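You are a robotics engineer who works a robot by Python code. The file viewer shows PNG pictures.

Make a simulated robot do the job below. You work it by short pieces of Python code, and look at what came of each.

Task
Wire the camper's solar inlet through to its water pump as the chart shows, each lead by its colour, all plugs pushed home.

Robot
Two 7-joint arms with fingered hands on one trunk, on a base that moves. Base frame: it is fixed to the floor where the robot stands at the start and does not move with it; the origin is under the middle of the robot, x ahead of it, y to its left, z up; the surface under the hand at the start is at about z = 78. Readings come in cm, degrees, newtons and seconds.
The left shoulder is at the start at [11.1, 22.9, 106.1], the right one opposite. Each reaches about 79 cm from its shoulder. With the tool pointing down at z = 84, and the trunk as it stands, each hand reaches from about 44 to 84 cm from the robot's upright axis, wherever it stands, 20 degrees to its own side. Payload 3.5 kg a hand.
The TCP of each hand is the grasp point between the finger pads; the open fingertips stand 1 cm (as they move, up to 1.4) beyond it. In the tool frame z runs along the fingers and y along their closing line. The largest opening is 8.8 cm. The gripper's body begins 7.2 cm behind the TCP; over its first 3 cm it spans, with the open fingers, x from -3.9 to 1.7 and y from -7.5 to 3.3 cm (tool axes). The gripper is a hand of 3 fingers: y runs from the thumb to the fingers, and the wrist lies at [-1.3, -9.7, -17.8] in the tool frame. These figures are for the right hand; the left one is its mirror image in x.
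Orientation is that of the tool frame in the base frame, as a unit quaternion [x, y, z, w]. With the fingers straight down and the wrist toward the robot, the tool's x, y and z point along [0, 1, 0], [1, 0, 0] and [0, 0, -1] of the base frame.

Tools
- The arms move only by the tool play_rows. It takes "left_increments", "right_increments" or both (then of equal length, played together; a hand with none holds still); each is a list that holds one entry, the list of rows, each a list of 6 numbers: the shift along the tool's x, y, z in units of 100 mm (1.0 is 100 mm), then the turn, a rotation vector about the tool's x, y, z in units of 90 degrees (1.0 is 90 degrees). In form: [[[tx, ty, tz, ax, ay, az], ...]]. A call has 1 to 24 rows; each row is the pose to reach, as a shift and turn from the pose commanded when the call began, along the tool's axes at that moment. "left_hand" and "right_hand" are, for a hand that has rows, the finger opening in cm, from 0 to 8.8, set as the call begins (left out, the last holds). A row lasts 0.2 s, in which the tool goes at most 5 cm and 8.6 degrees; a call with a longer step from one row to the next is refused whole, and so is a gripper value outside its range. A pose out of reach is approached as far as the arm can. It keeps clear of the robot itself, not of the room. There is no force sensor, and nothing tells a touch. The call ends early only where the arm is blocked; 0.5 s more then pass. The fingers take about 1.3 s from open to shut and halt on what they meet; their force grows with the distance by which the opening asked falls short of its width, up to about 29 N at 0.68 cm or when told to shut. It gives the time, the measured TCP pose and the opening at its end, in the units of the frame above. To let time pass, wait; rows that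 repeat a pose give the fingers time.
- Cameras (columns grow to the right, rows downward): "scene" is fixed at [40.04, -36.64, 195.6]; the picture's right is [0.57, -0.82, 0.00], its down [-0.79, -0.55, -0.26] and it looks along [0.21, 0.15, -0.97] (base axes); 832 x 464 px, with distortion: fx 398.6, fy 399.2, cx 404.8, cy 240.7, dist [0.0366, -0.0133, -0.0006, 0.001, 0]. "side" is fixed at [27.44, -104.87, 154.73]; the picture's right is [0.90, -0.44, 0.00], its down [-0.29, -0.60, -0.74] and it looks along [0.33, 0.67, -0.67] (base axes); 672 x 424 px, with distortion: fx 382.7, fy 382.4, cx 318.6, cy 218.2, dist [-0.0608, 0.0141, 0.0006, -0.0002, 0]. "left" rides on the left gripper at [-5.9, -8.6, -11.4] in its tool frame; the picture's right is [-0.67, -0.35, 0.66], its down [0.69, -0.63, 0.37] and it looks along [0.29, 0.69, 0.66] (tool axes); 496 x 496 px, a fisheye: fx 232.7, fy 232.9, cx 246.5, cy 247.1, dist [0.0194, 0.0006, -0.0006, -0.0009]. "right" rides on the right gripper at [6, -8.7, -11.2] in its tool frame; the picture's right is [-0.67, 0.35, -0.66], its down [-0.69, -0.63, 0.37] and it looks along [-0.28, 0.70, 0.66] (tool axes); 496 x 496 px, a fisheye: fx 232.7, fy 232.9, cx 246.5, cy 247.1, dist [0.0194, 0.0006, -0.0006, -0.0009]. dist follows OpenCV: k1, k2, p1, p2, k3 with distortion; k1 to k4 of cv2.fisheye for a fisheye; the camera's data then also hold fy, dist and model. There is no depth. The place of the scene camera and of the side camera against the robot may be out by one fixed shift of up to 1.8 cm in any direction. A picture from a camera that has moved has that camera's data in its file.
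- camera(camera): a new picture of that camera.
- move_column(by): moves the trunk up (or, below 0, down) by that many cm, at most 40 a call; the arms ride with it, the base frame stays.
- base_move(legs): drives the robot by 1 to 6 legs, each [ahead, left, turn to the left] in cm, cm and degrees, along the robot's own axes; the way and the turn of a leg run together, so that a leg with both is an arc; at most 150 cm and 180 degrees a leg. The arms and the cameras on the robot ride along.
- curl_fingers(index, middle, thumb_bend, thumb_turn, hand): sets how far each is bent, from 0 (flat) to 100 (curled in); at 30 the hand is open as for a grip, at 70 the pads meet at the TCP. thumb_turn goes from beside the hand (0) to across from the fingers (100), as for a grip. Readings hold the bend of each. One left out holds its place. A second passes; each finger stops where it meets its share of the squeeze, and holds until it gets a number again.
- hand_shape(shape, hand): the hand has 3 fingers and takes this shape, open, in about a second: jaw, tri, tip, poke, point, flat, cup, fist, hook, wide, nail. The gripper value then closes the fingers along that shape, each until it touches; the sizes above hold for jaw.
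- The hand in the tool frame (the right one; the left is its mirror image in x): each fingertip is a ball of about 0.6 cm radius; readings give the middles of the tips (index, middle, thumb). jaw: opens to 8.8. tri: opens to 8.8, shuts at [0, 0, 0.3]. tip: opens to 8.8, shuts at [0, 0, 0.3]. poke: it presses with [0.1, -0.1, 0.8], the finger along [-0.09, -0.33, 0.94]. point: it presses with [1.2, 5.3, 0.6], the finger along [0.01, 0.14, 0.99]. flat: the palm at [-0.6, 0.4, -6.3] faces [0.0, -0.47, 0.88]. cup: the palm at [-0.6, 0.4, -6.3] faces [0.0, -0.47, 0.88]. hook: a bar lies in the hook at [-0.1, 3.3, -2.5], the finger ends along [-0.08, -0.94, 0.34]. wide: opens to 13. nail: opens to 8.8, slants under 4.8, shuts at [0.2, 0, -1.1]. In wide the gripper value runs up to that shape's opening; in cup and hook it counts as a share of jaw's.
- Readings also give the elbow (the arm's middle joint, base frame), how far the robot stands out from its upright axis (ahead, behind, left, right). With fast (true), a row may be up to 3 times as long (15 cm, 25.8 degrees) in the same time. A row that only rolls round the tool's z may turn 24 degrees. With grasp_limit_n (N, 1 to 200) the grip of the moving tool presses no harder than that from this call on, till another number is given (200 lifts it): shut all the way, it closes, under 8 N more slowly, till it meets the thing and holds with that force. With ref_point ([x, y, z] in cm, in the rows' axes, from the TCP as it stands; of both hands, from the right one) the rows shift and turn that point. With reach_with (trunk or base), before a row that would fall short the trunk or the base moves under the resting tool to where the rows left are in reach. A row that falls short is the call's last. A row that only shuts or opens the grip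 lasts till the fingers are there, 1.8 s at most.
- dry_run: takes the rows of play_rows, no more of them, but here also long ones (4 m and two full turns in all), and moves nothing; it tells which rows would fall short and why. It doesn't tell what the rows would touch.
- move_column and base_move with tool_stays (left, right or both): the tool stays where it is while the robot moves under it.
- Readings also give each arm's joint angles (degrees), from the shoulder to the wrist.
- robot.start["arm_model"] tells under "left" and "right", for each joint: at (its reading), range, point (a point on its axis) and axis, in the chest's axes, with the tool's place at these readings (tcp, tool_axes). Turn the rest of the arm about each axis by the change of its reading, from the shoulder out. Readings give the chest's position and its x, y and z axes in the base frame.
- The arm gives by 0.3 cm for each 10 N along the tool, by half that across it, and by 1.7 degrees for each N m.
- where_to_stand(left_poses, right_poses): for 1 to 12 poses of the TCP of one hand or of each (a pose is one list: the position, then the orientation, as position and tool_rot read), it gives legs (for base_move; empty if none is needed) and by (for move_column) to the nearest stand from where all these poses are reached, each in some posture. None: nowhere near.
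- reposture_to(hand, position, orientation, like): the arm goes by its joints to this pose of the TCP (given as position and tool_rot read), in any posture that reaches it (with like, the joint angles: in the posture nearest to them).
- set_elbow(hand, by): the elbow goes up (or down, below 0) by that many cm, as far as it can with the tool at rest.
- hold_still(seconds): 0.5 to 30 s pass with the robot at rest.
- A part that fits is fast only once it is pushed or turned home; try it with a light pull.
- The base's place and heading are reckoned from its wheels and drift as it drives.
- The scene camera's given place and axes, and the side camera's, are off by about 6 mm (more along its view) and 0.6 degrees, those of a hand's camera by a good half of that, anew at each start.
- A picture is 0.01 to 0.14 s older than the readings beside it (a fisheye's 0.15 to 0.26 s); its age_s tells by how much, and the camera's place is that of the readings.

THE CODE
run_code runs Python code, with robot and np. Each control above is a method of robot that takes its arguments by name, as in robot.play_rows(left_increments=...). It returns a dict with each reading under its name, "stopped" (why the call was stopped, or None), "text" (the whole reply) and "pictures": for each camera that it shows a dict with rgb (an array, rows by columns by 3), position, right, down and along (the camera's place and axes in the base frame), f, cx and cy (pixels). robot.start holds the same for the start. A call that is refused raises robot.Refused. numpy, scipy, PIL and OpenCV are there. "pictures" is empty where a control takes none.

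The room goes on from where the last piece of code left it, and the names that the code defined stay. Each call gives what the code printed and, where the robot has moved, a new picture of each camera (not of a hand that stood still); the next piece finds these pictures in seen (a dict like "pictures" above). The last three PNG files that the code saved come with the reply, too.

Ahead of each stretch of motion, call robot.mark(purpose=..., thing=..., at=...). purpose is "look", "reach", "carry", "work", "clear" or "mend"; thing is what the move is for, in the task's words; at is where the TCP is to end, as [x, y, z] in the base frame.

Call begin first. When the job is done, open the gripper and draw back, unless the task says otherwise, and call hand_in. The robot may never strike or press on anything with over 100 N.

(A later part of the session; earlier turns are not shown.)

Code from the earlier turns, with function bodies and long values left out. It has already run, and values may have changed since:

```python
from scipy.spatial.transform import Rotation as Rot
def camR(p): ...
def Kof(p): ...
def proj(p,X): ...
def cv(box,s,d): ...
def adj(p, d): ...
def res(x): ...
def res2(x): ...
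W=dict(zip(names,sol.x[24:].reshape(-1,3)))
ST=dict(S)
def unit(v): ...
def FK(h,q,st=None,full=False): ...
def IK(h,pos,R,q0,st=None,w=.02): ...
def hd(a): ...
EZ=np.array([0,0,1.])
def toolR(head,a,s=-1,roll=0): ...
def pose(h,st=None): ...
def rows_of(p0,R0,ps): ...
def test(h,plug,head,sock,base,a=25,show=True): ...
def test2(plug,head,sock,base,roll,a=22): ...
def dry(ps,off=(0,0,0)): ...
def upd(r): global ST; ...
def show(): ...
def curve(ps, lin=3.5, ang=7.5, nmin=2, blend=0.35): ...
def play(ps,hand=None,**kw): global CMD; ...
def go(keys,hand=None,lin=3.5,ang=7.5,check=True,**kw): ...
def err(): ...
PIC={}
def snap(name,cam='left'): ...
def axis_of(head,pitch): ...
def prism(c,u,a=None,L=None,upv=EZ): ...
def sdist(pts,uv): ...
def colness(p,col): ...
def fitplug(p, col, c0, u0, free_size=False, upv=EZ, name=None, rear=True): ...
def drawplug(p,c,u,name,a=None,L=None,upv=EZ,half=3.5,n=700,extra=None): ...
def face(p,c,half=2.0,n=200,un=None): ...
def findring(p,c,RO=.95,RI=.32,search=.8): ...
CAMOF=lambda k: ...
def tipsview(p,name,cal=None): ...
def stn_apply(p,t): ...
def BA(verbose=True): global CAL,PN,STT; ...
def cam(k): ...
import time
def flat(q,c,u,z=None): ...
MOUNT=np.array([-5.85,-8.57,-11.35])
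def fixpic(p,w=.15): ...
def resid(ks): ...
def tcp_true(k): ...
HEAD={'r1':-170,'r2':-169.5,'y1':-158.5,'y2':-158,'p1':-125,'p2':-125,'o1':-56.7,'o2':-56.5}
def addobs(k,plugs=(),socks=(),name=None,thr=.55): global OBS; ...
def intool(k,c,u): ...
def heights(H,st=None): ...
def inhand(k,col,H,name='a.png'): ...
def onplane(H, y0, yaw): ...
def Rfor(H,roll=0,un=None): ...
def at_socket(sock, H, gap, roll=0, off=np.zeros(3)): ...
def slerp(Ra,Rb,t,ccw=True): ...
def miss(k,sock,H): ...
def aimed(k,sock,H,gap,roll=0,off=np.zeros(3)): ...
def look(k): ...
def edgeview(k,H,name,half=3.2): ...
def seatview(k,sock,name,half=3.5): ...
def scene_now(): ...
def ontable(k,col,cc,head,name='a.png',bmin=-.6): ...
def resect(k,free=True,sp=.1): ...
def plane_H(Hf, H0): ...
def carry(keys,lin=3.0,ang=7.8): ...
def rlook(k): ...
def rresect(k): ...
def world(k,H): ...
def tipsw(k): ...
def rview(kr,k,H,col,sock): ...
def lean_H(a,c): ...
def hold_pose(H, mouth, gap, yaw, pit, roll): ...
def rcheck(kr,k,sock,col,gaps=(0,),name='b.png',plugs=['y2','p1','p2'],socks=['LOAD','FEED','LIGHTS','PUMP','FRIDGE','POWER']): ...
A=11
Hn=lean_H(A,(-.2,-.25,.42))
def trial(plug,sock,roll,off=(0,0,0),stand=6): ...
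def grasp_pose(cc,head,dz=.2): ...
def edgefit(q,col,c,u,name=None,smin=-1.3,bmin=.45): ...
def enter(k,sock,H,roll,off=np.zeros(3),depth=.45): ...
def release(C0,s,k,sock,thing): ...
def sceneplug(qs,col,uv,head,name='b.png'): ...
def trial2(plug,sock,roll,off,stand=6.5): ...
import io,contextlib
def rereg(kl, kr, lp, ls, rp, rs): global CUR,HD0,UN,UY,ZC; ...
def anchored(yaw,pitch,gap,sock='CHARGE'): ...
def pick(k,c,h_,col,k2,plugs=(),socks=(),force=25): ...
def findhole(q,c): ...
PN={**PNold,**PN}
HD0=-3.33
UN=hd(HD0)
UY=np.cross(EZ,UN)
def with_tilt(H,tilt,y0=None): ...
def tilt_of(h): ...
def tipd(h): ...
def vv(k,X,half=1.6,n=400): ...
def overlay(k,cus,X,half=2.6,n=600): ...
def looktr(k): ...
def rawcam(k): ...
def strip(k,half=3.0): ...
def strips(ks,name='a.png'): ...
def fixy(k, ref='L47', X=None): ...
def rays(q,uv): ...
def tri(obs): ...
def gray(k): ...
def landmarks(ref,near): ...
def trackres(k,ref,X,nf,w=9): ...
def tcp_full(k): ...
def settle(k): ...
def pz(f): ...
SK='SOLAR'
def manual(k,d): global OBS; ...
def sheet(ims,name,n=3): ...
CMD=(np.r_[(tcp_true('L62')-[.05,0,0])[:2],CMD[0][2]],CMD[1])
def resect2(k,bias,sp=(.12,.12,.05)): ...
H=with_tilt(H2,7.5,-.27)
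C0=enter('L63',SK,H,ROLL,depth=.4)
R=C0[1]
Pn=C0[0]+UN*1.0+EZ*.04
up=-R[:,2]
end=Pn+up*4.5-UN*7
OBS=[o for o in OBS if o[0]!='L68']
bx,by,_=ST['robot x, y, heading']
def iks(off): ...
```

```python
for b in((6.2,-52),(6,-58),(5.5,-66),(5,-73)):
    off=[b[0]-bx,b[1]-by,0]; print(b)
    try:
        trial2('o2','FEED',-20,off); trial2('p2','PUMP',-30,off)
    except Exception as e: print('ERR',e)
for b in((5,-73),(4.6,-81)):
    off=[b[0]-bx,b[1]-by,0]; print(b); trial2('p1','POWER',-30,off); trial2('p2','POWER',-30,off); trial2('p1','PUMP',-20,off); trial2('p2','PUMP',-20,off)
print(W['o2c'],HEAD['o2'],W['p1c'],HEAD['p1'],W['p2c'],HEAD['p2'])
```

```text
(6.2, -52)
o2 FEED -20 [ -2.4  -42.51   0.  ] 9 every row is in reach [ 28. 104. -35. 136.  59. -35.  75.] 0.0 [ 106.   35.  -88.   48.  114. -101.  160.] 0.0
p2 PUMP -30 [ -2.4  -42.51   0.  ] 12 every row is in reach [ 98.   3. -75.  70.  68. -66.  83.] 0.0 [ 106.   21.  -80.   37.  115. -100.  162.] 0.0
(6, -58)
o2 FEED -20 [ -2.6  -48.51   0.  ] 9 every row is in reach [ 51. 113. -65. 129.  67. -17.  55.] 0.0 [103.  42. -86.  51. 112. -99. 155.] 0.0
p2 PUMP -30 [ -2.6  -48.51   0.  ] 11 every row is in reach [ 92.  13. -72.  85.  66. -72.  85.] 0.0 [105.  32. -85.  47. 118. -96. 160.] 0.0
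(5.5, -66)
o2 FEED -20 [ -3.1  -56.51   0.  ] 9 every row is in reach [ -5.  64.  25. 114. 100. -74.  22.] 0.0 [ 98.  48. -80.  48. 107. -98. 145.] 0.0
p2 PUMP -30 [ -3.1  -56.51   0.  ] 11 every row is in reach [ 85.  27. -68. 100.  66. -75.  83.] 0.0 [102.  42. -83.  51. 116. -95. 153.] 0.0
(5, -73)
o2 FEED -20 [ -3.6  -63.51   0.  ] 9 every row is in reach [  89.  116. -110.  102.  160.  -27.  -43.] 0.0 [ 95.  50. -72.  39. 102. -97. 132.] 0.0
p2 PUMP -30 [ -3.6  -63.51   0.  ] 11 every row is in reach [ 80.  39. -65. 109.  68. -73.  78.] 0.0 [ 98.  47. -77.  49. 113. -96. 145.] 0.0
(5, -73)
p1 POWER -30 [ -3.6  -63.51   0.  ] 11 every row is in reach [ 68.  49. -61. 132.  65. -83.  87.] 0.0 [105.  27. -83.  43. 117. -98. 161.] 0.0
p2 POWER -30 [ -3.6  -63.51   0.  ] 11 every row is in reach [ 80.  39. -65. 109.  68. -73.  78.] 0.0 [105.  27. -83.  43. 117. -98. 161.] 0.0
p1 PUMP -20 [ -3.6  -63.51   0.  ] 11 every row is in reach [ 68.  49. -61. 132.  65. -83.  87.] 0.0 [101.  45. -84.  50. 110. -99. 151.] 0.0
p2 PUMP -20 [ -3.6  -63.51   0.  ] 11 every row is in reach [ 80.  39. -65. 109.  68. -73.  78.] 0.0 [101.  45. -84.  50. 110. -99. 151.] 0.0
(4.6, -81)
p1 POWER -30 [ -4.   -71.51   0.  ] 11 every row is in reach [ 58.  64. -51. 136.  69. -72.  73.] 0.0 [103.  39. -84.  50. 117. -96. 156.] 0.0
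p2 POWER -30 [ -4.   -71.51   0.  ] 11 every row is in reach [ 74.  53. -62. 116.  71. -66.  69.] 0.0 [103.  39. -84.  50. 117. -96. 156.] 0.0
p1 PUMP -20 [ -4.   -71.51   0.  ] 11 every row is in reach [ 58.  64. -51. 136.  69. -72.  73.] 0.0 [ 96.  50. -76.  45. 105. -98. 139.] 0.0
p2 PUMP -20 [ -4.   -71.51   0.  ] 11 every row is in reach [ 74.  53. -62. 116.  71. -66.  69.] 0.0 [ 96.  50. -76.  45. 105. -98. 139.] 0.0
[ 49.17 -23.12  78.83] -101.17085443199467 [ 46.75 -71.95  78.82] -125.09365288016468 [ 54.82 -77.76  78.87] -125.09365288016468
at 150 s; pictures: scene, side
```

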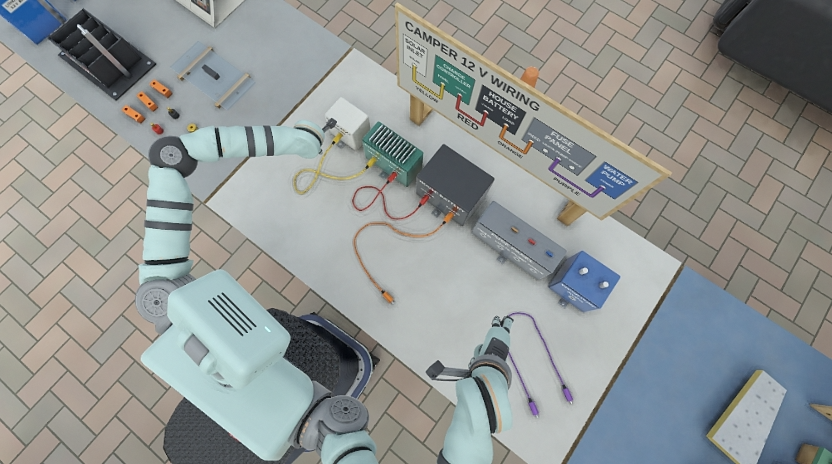

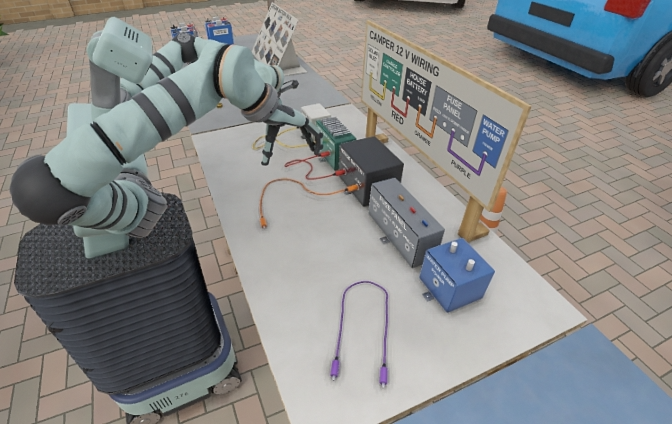

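```python
def drive(leg):
    global CMD
    b0=np.array(ST['robot x, y, heading']); e0=np.array(ST['left_position'])-CMD[0]
    r=upd(robot.base_move(legs=[leg])); b1=np.array(ST['robot x, y, heading']); print(b0,b1,r['stopped'])
    dR=Rot.from_rotvec(EZ*np.radians(b1[2]-b0[2])).as_matrix(); p1=np.r_[b1[:2],0]+dR@(CMD[0]-np.r_[b0[:2],0]); p2=np.array(ST['left_position'])-e0
    CMD=(np.r_[((p1+p2)/2)[:2],CMD[0][2]],dR@CMD[1]); show(); print(err())
G=grasp_pose(W['o2c'],HEAD['o2']+1.5,dz=.15)
robot.mark(purpose='reach',thing='free plug of the orange lead',at=[float(v) for v in G[0]])
drive([-2.8,-47.5,0])
time.sleep(.3); look('L69'); rlook('R69')
addobs('L69',[],['FEED','LIGHTS','PUMP'],'a.png'); addobs('R69',['p1','p2'],['FEED','LIGHTS','PUMP','FRIDGE','POWER'],'b.png')
```

```text
[ 8.6  -9.49  0.2 ] [  5.08 -57.44  -0.3 ] None
t 152.8 pos [68.99, -29.78, 87.7] open 2.98 q [119.9, 60.6, -109.3, 85.5, 117.7, -99.6, 173.0] elbow [41.84, -20.26, 114.88] tips [[-0.45, 2.16, 0.29], [0.9, 2.1, 0.38], [0.04, -2.19, 0.26]]
(array([ 0.16, -0.04, -0.02]), array([-0.04, -0.22,  0.01]))
L69 FEED 0.56 [2.68 9.58]
L69 LIGHTS 0.32 [0.72 7.8 ]
L69 PUMP 0.17 [-2.86  1.19]
R69 FEED 0.73 [0.09 1.2 ]
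R69 LIGHTS 0.69 [0.33 1.36]
R69 PUMP 0.72 [0.3  1.48]
R69 FRIDGE 0.67 [0.4  1.47]
R69 POWER 0.87 [0.66 1.71]
at 153 s; pictures: scene, right, left, side, a.png, b.png
```

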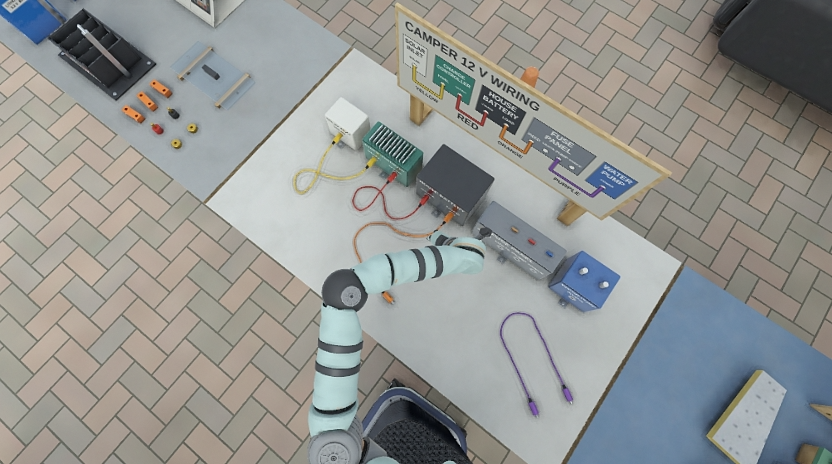

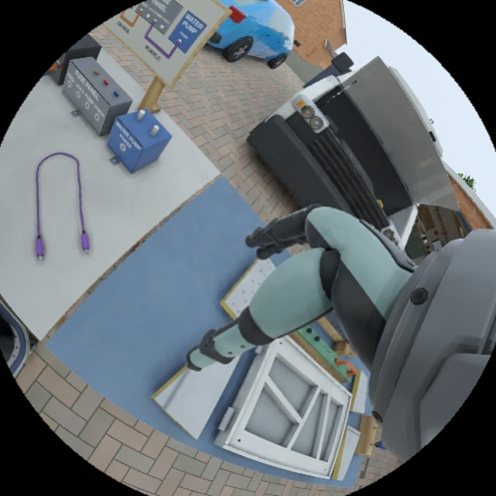

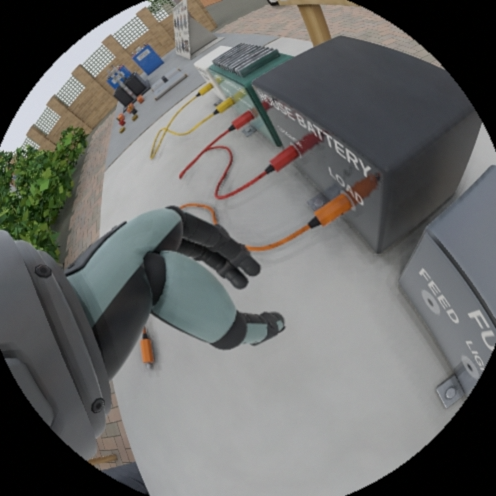

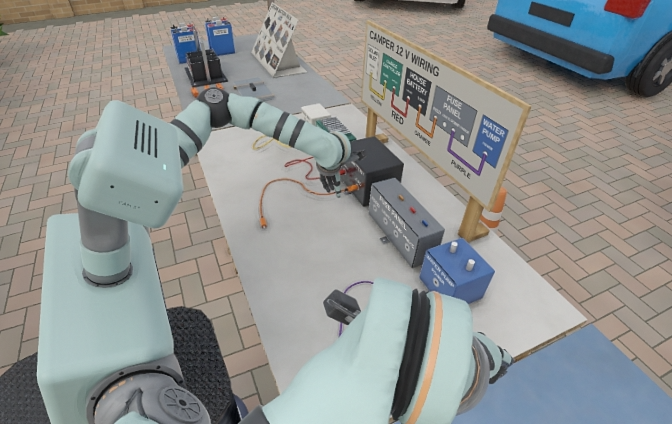

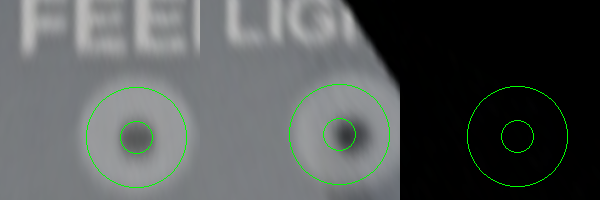

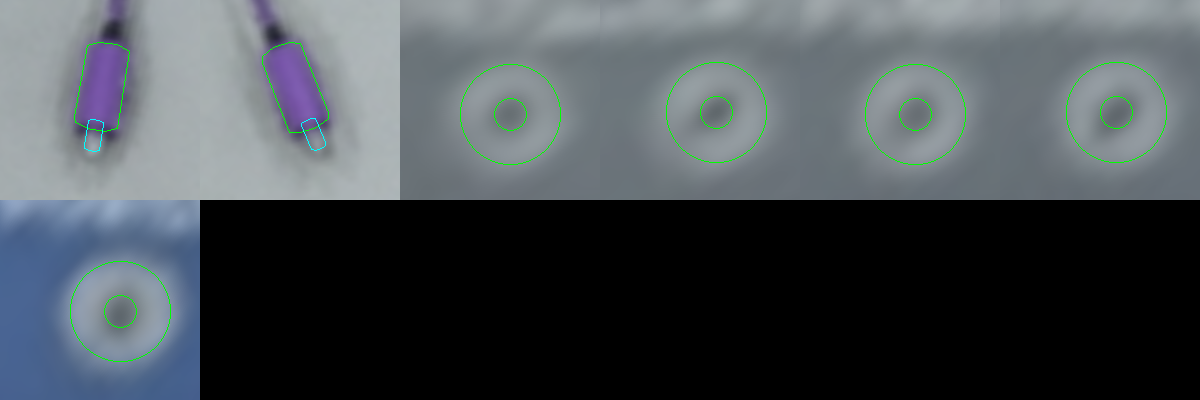

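```python
rereg('L69','R69',['o2'],['FEED'],['p1','p2'],['FEED','LIGHTS','PUMP','FRIDGE','POWER'])
rereg('L69','R69',['o2'],['FEED','LIGHTS'],['p1','p2'],['FEED','LIGHTS','PUMP','FRIDGE','POWER'])
print(W['FEED'],W['o2c'],HD0)
qs=scene_now(); print(proj(qs,W['o2c']))
G=grasp_pose(W['o2c'],HEAD['o2']+1.5,dz=.15)
keys=[(np.array([58,-25,89.]),toolR(-52,A,roll=-4)),(G[0]+EZ*6,G[1]),(G[0]+EZ*1.4,G[1])]
ps=curve([CMD]+keys,4,8); print(len(ps)); print(robot.dry_run(left_increments=[rows_of(*CMD,ps)])['text'])
sheet([seatview('L69',n,None) for n in('LOAD','CHARGE')],'c.png',2)
```

```text
drift [-0.29 -0.67  0.12] rms 0.39 [ 0.04 -0.02  0.08  0.    0.02 -0.03] [ 0.1   0.13 -0.09 -0.01  0.01  0.01]
drift [-0.01 -0.   -0.01] rms 0.47 [ 0.05 -0.01  0.12  0.   -0.01 -0.02] [ 0.09  0.13 -0.1  -0.01  0.01  0.02]
[ 78.56 -36.84  83.04] [ 48.85 -23.81  78.83] -3.3263598943625534
[[387.33 296.72]]
15
every row is in reach
left fingertips at the last pose, as now bent (base frame): [[51.3, -24.4, 80.0], [51.5, -23.1, 79.7], [47.2, -23.2, 79.8]]
at 153 s; pictures: scene, side, a.png, b.png, c.png
```

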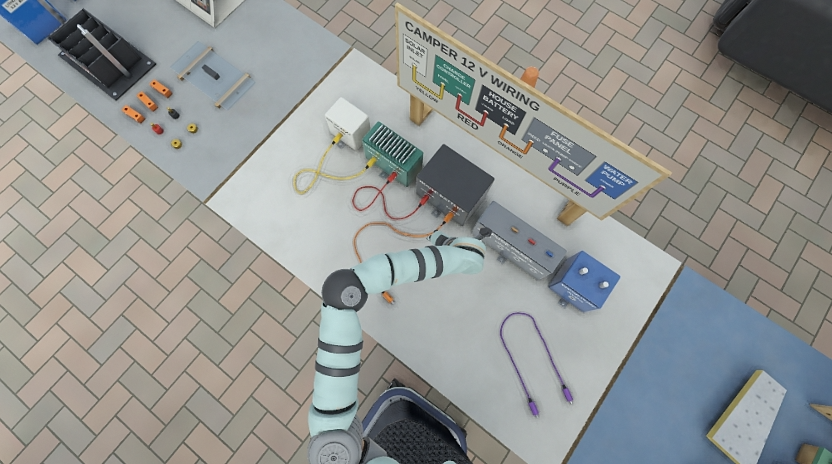

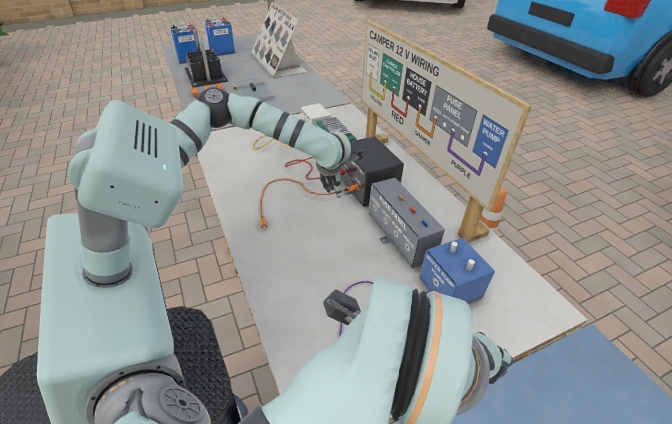

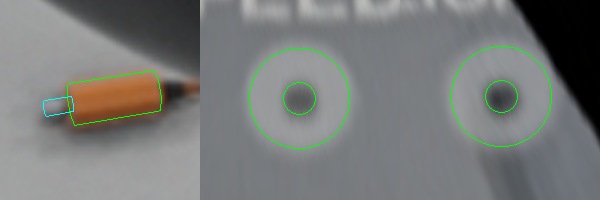

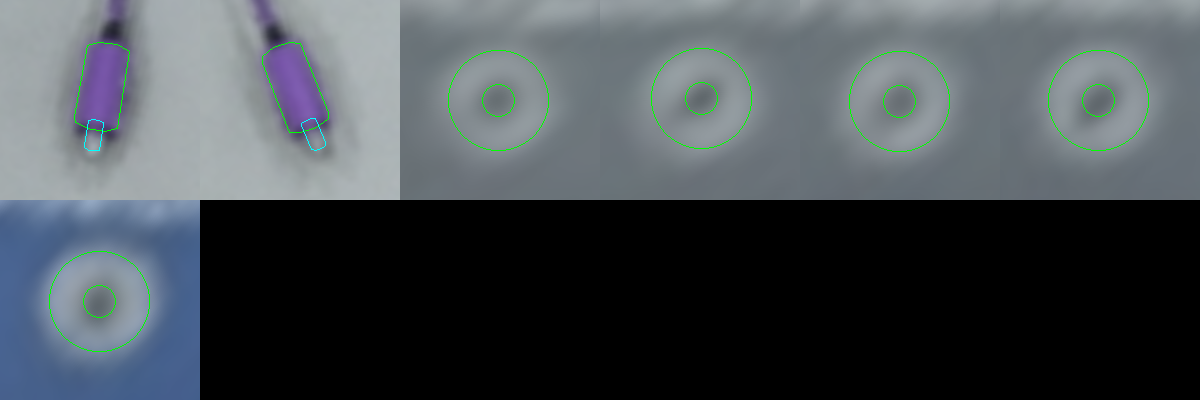

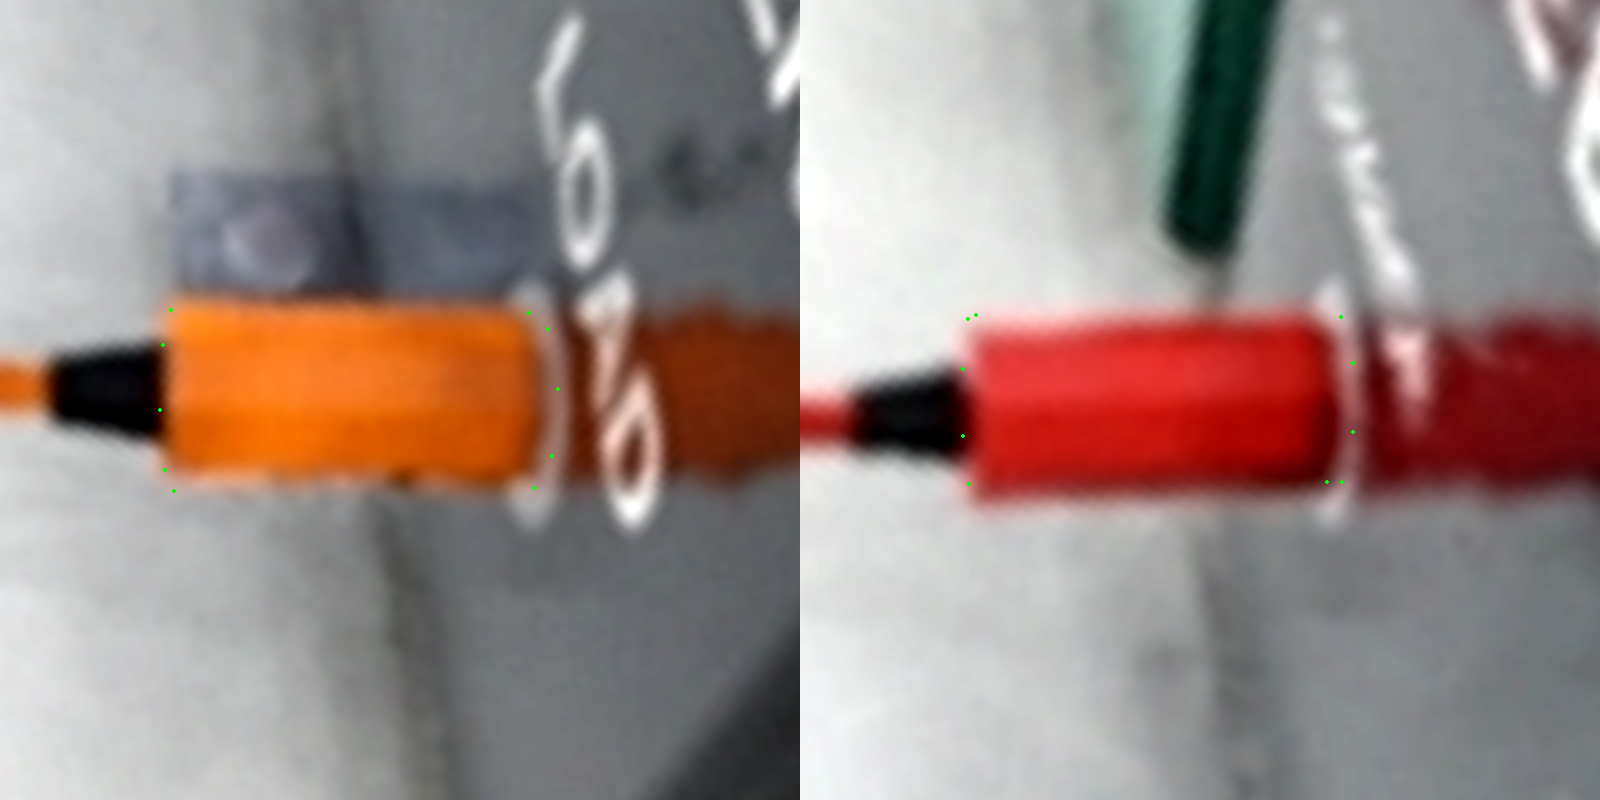

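```python
CMD=(np.r_[(tcp_true('L69')-[.1,0,0])[:2],CMD[0][2]],CMD[1])
robot.mark(purpose='reach',thing='free plug of the orange lead',at=[float(v) for v in G[0]])
go(keys,lin=4,ang=8); show(); print(err())
time.sleep(.3); look('L70'); addobs('L70',[],['FEED','LIGHTS','PUMP','FRIDGE','POWER'],'b.png'); resect('L70')
c2,h2=ontable('L70','o',W['o2c'],HEAD['o2'],bmin=.15)
```

```text
t 157.0 pos [49.39, -23.35, 80.25] open 2.98 q [97.3, 113.8, -109.5, 131.4, 67.3, -24.0, 56.8] elbow [18.49, -4.96, 112.41] tips [[-0.45, 2.16, 0.29], [0.9, 2.1, 0.38], [0.04, -2.19, 0.26]]
(array([ 0.3 ,  0.24, -0.13]), array([-0.16,  0.15, -0.06]))
L70 FEED 0.7 [-1.68  1.49]
L70 LIGHTS 0.73 [-1.62  1.32]
L70 PUMP 0.7 [-1.62  1.34]
L70 FRIDGE 0.71 [-1.62  1.11]
L70 POWER 0.91 [-1.35  0.9 ]
L70 rms px 0.09 true-cmd [ 0.09 -0.04 -0.08]
plug [ 48.73 -23.8   78.83] -101.9 half width 0.755
at 157 s; pictures: scene, left, side, b.png, a.png
```

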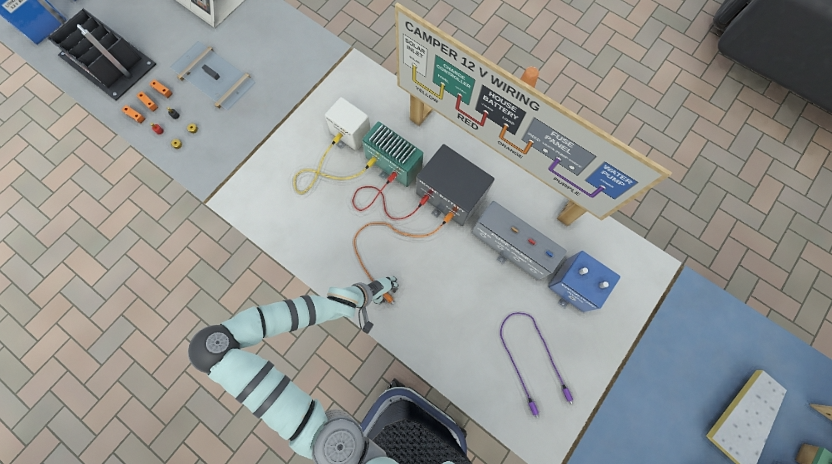

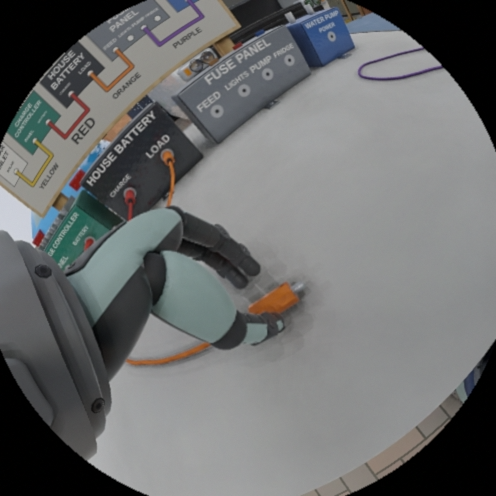

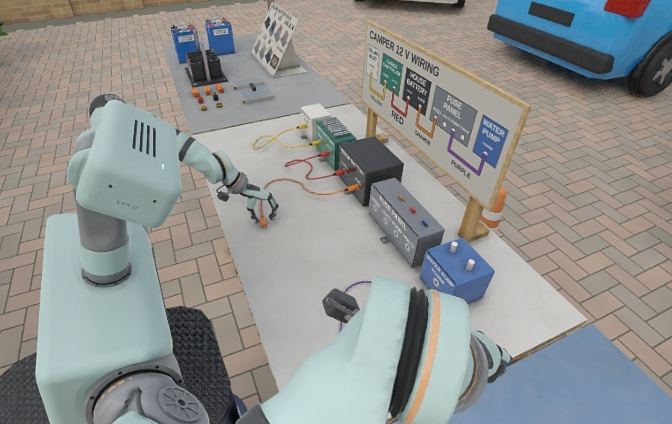

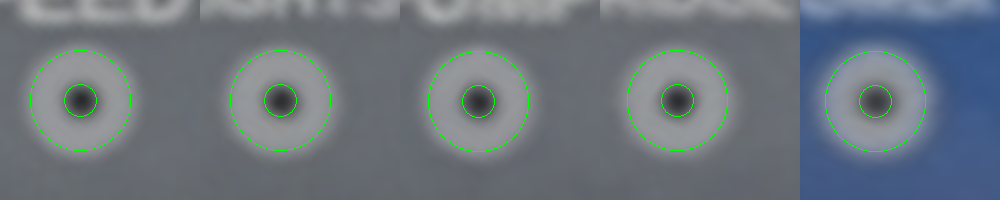

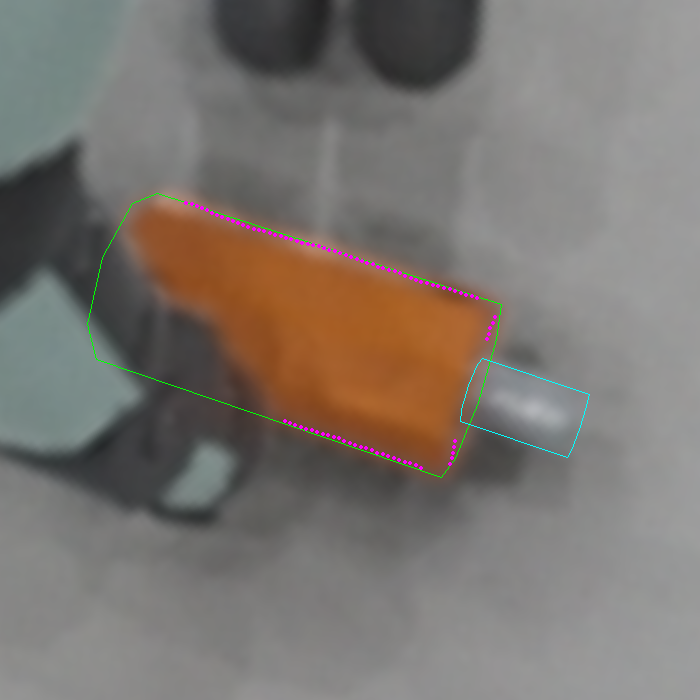

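```python
H=pick('L70',c2-EZ*.06,h2,'o','L71',[],['FEED','LIGHTS','PUMP','FRIDGE','POWER'],force=14)
edgeview('L71',H,'c.png',half=2.2)
```

```text
grasp cmd [ 48.88 -23.55  79.01]
(array([ 0.26, -0.07,  0.08]), array([ 0.2 , -0.39, -0.22]))
t 159.3 pos [49.07, -23.58, 79.11] open 1.23 q [95.9, 112.4, -110.5, 131.0, 61.1, -22.1, 60.3] elbow [19.26, -5.06, 112.33] tips [[-0.43, 0.95, 0.28], [0.79, 1.11, 0.32], [-0.01, -1.43, 0.27]]
(array([ 0.19, -0.03,  0.  ]), array([ 0.24, -0.06, -0.17]))
L71 rms px 0.11 true-cmd [ 0.1  -0.26  0.11]
plug [ 48.79 -23.83  78.83] -102.5 half width 0.76
on table, in tool (array([ 0.01, -0.19,  0.39]), array([-0.98, -0.03,  0.18])) (array([ 0.19, -0.08,  0.12]), array([ 0.38, -0.82,  0.04]))
at 159 s; pictures: scene, left, side, b.png, a.png, c.png
```

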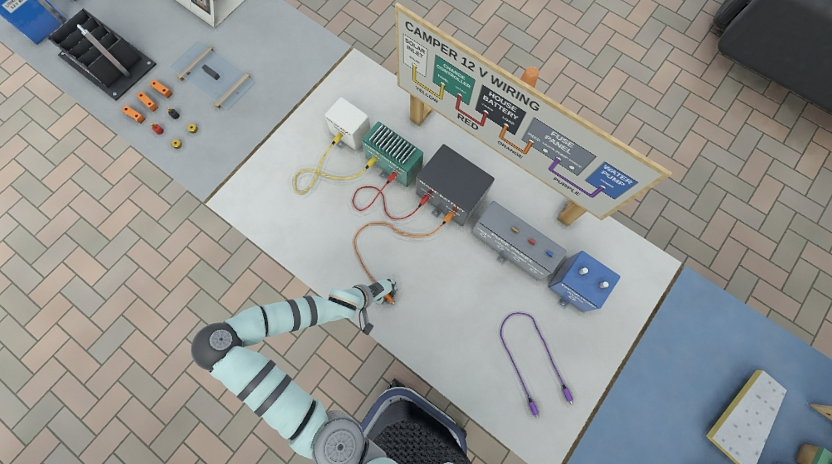

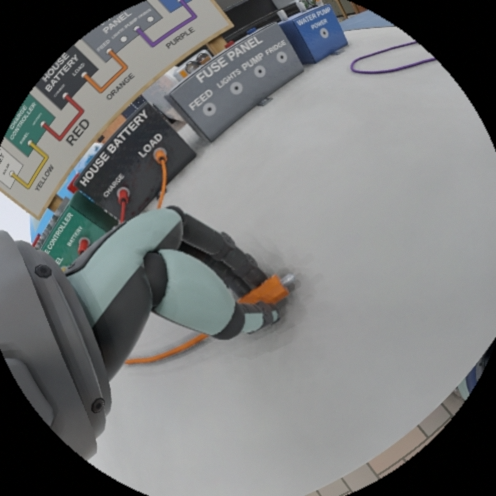

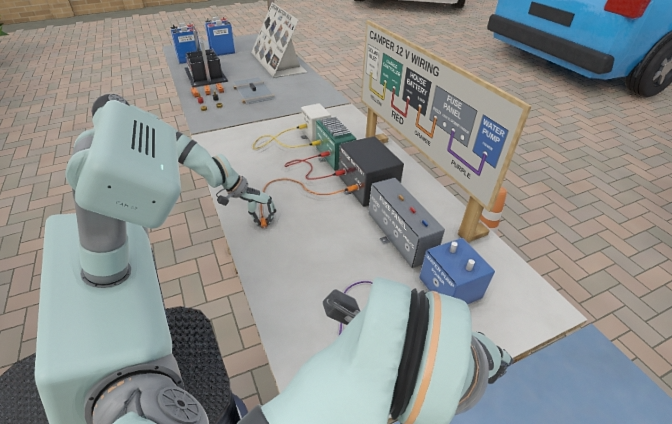

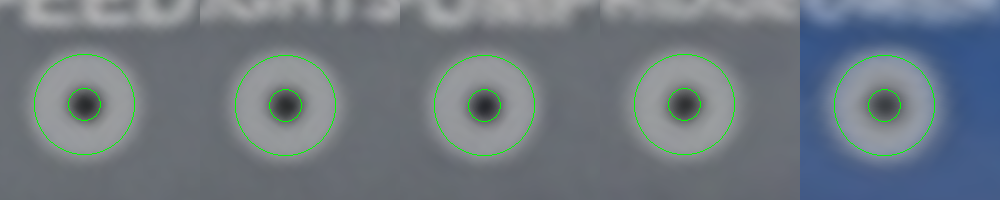

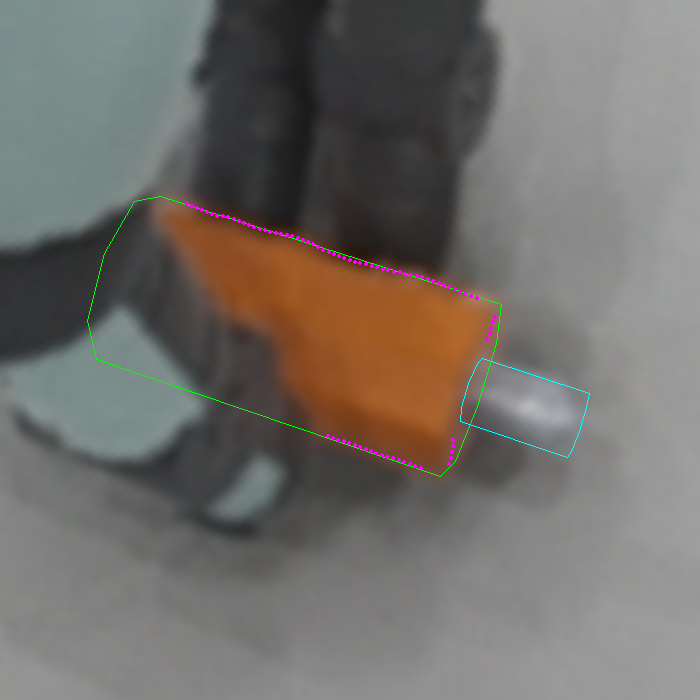

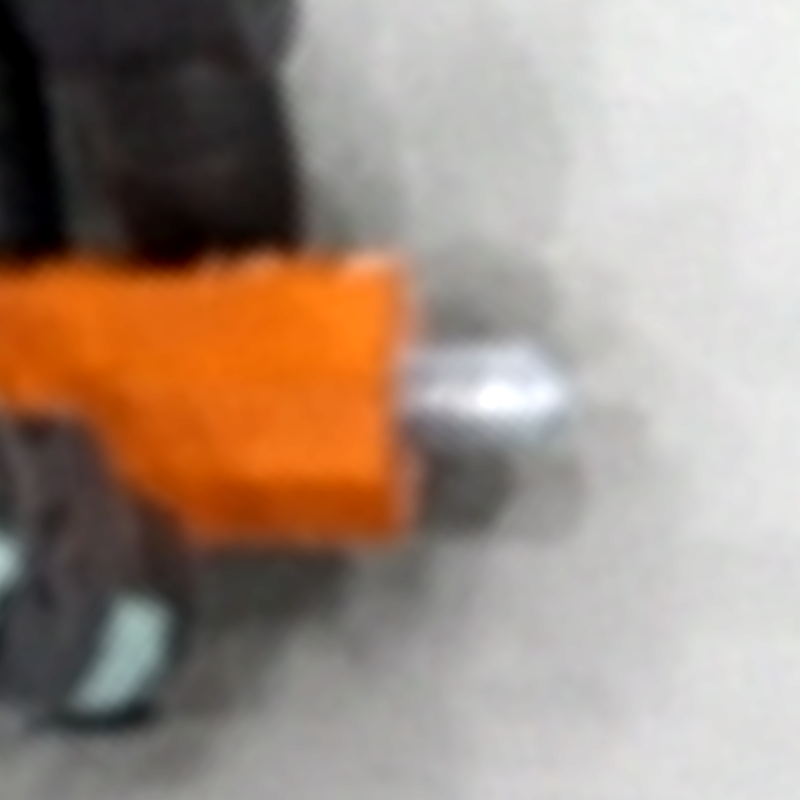

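```python
SK='FEED'; ROLL=-20; Hp=H
T=at_socket(SK,H,6.5,ROLL); T=(T[0]+EZ*.05,T[1])
robot.mark(purpose='carry',thing='orange plug to the fuse panel FEED socket',at=[float(v) for v in T[0]])
carry([(np.array([51,-27,85.]),toolR(-85,A,roll=-2)),(np.array([59,-34,86.]),toolR(-42,A,roll=-11)),T],lin=3.2); show(); print(err())
time.sleep(.3); look('L72'); addobs('L72',[],['FEED','LIGHTS','PUMP'],'b.png'); resect('L72')
H2=inhand('L72','o',H,'t.png'); print(H2,tilt_of(H2)); edgeview('L72',H2,'c.png',half=2.2)
```

```text
18 rows
t 164.3 pos [69.7, -35.84, 83.29] open 0.91 q [116.7, 54.7, -108.7, 82.1, 119.4, -88.3, 169.4] elbow [43.52, -22.31, 112.95] tips [[-0.54, 0.9, 0.36], [0.79, 1.11, 0.32], [-0.01, -1.2, 0.29]]
(array([ 0.23,  0.16, -0.09]), array([-0.12, -0.22, -0.13]))
L72 FEED 0.69 [-2.91 -2.94]
L72 LIGHTS 0.63 [-2.25 -3.44]
L72 PUMP 0.68 [-1.44 -3.18]
L72 rms px 0.13 true-cmd [ 0.2  -0.11 -0.09]
half width 0.749
(array([-0.02, -0.13,  0.36]), array([-0.98, -0.02,  0.18])) 8.498734132250826
at 164 s; pictures: scene, left, side, b.png, t.png, c.png
```

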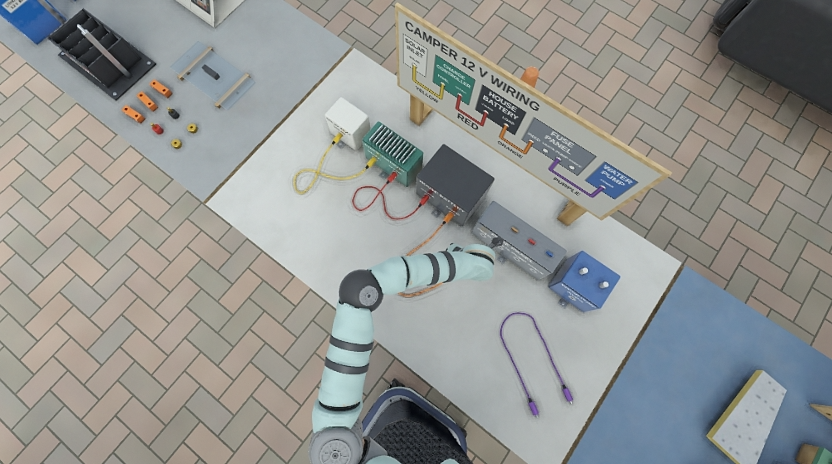

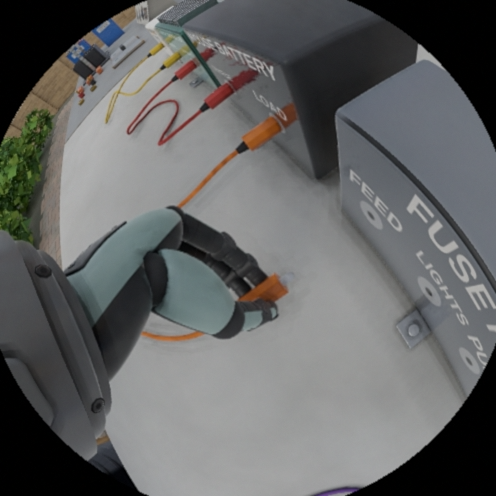

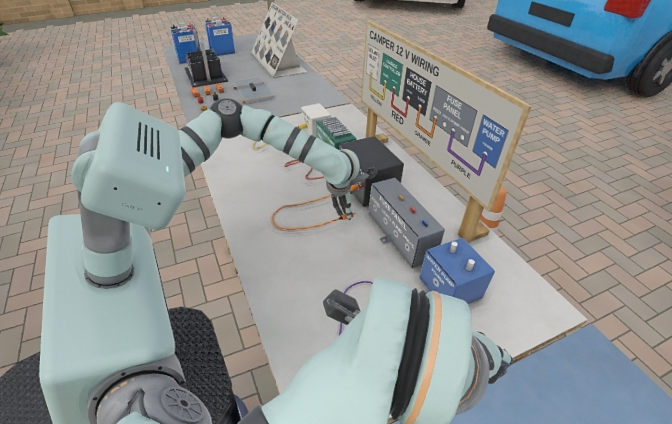

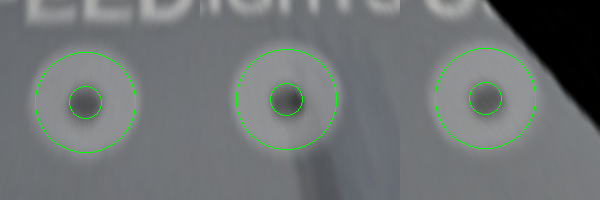

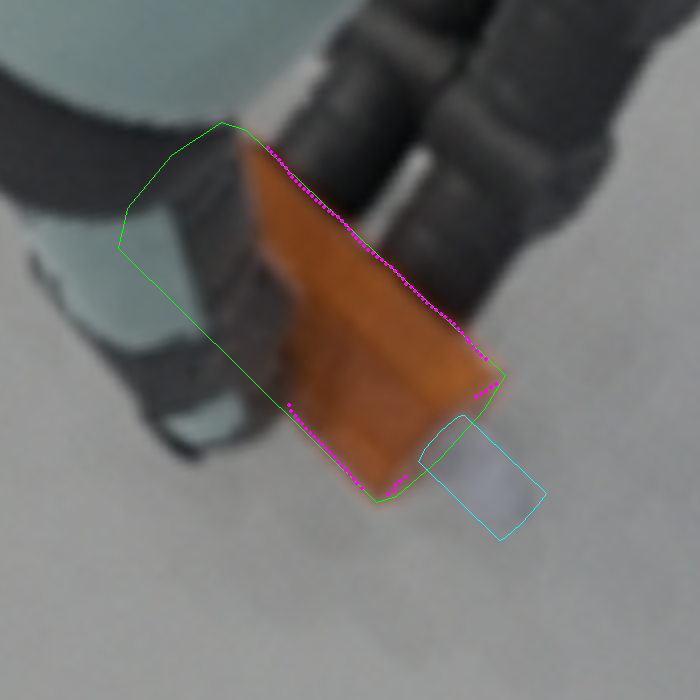

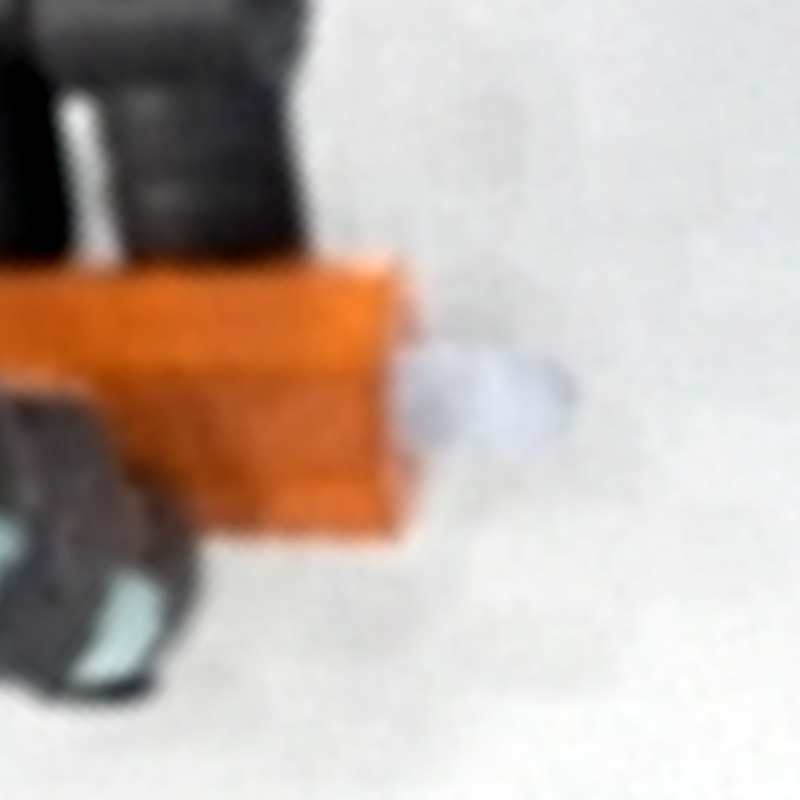

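```python
addobs('L72',[],['FEED','LIGHTS','PUMP'],'b.png'); resect('L72')
H=with_tilt(H2,8.3,-.17); print(H,tipd(H)); miss('L72',SK,H)
robot.mark(purpose='carry',thing='orange plug into the fuse panel FEED socket',at=[float(v) for v in aimed('L72',SK,H,-.4,ROLL)[0]])
C0=enter('L72',SK,H,ROLL,depth=.4); print(C0[0],ST['left_bend'])
def follow(k,k0):
    time.sleep(.3); look(k); p=PIC[k]; b=tcp_true(k0)-(PIC[k0]['position']-PIC[k0]['Rt']@MOUNT); PN[k]=np.r_[camR(p)@b,0,0,0]
follow('L73','L72'); miss('L73',SK,H); strips(['L73'])
```

```text
L72 FEED 0.69 [-0.27 -0.01]
L72 LIGHTS 0.63 [ 0.12 -0.02]
L72 PUMP 0.68 [ 0.03 -0.17]
L72 rms px 0.14 true-cmd [ 0.2  -0.11 -0.09]
(array([-0.05, -0.17,  0.31]), array([-0.98, -0.02,  0.18])) 14.760358526338713
to hole: along 6.25 left 0.00 up -0.05; axis yaw 0.9 pitch 0.3
t 166.4 pos [76.28, -36.42, 83.33] open 0.95 q [111.8, 42.9, -104.5, 55.2, 123.4, -91.6, 155.6] elbow [46.05, -27.36, 109.49] tips [[-0.47, 1.03, 0.33], [1.03, 1.13, 0.14], [-0.01, -1.2, 0.29]]
(array([ 0.16, -0.07, -0.01]), array([-0.21, -0.21,  0.23]))
[ 75.72 -36.32  83.34] [67.0, 67.0, 65.0, 100.0]
to hole: along -0.34 left 0.20 up -0.09; axis yaw 0.4 pitch -0.0
at 166 s; pictures: scene, left, side, b.png, a.png
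```

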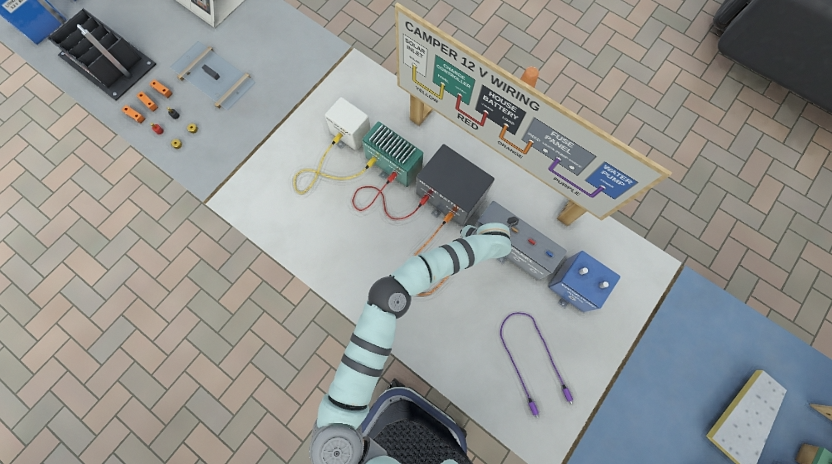

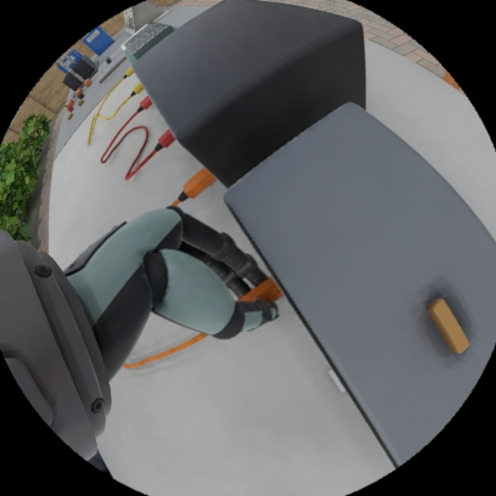

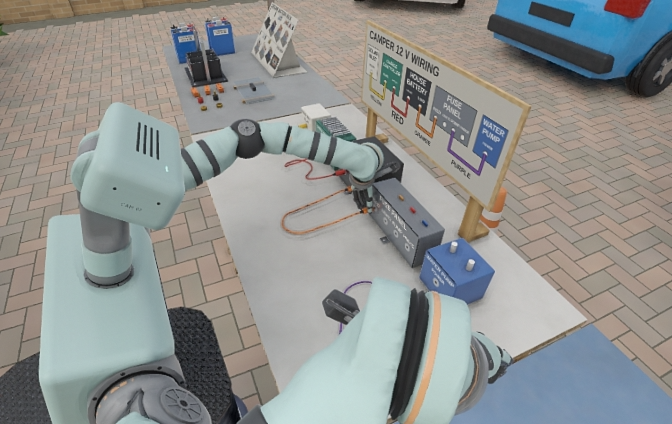

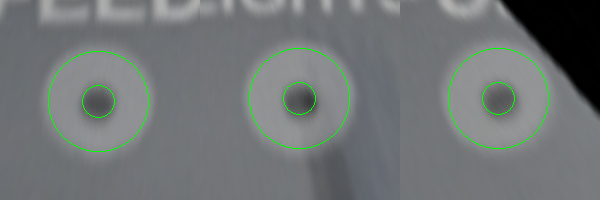

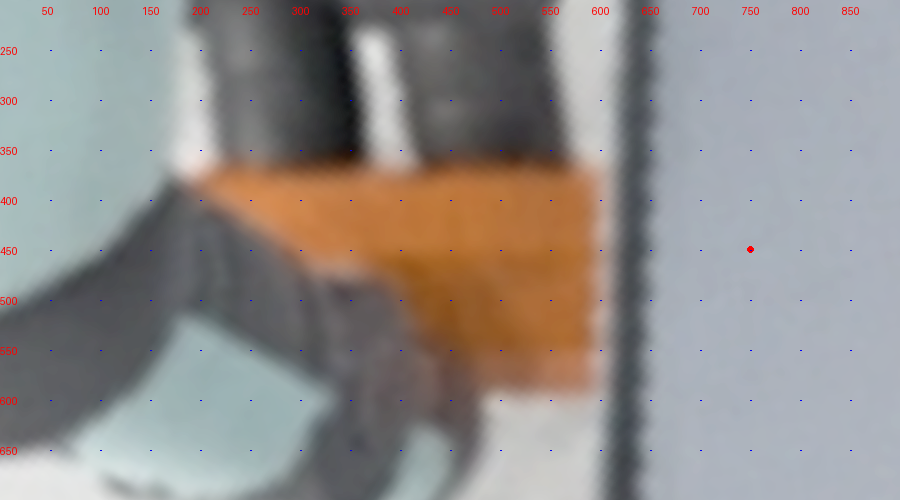

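```python
sheet([vv(k,W['LOAD']-UN*4.2)[0] for k in('L72','L73')],'b.png',2)
rlook('R73')
with contextlib.redirect_stdout(io.StringIO()): addobs('R73',['p1','p2'],['PUMP','FRIDGE','POWER']); rresect('R73')
sheet(rview('R73','L73',intool('L73',*anchored(0,0,.6,SK)),'o',SK),'a.png',3)
```

```text
at 166 s; pictures: b.png, a.png
```

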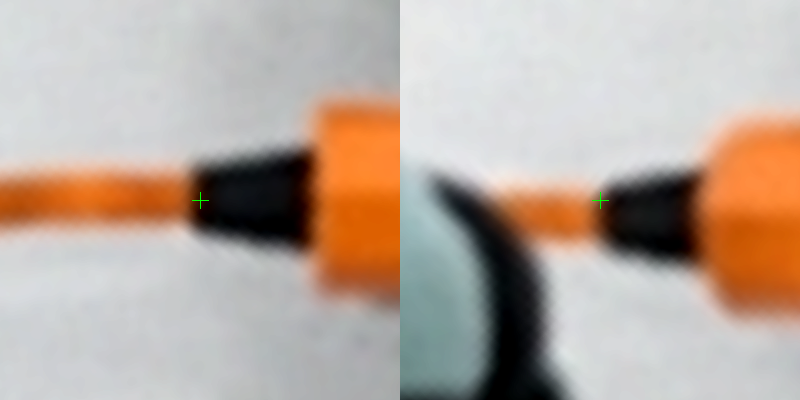

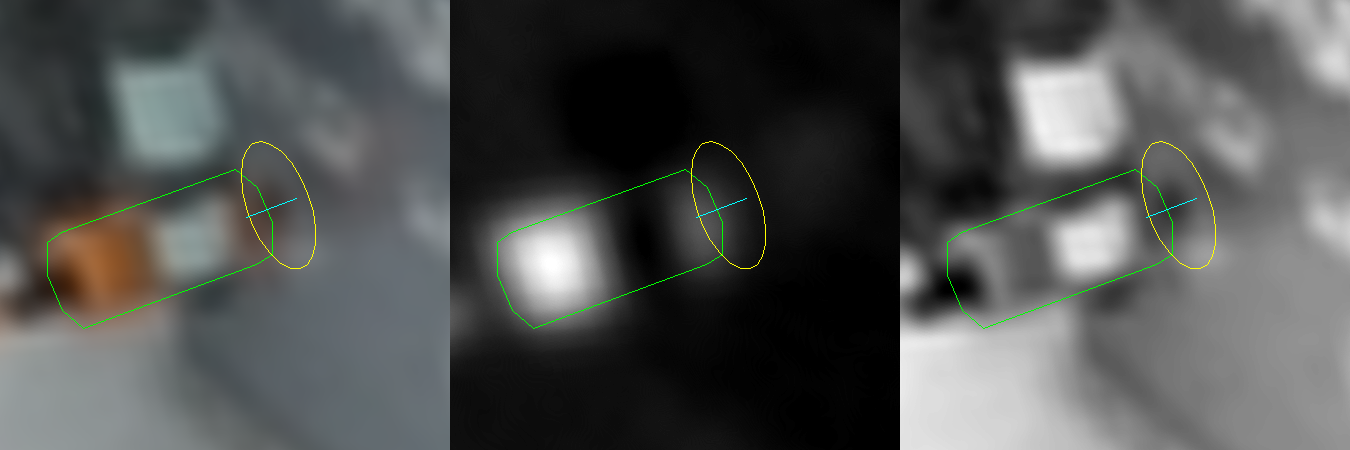

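```python
def home(C0,thing,k0,ka,kb,side=.12,far=1.65):
    R=C0[1]
    robot.mark(purpose='work',thing=thing+', push home',at=[float(v) for v in C0[0]+UN*1.0])
    play([(C0[0]+UN*s-UY*side*(s-.4)/(far-.4),R) for s in(.55,.75,.95,1.2,1.45,far,far)],hand=0,grasp_limit_n=17); show(); print(err(),ST['left_bend'])
    follow(ka,k0); miss(ka,SK,H)
    if err()[0][0]>-.08 or ST['left_opening']<.5: print('check first'); strips([ka]); return
    robot.mark(purpose='work',thing=thing+', light pull',at=[float(v) for v in C0[0]+UN*.75])
    play([(C0[0]+UN*s-UY*a,R) for s,a in((1.3,side/2),(1.0,0),(.75,0),(.75,0))]); show(); print(err(),ST['left_bend'])
    follow(kb,k0); miss(kb,SK,H); strips([ka,kb])
home(C0,'orange plug in FEED','L72','L74','L75')
sheet([vv(k,W['LOAD']-UN*4.2)[0] for k in('L72','L73','L74','L75') if k in PIC],'b.png',4)
```

```text
t 168.0 pos [77.19, -36.31, 83.2] open 0.96 q [110.7, 39.6, -103.5, 48.3, 124.1, -92.6, 152.3] elbow [46.55, -28.84, 108.69] tips [[-0.25, 0.95, 0.31], [0.89, 1.03, 0.19], [0.14, -1.02, 0.24]]
(array([-0.17,  0.23, -0.14]), array([-0.21, -0.21,  0.23])) [67.0, 67.0, 65.0, 100.0]
to hole: along -1.26 left 0.07 up 0.02; axis yaw 0.3 pitch -0.1
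t 169.3 pos [76.75, -36.56, 83.23] open 0.97 q [111.5, 42.2, -103.9, 53.7, 122.9, -91.5, 154.3] elbow [46.35, -27.39, 109.16] tips [[-0.2, 0.96, 0.41], [0.89, 1.09, 0.19], [-0.21, -1.23, 0.29]]
(array([ 0.28, -0.19, -0.11]), array([-0.16, -0.33, -0.45])) [67.0, 68.0, 65.0, 100.0]
to hole: along -0.83 left 0.33 up -0.01; axis yaw -0.3 pitch 0.2
at 169 s; pictures: scene, left, side, a.png, b.png
```

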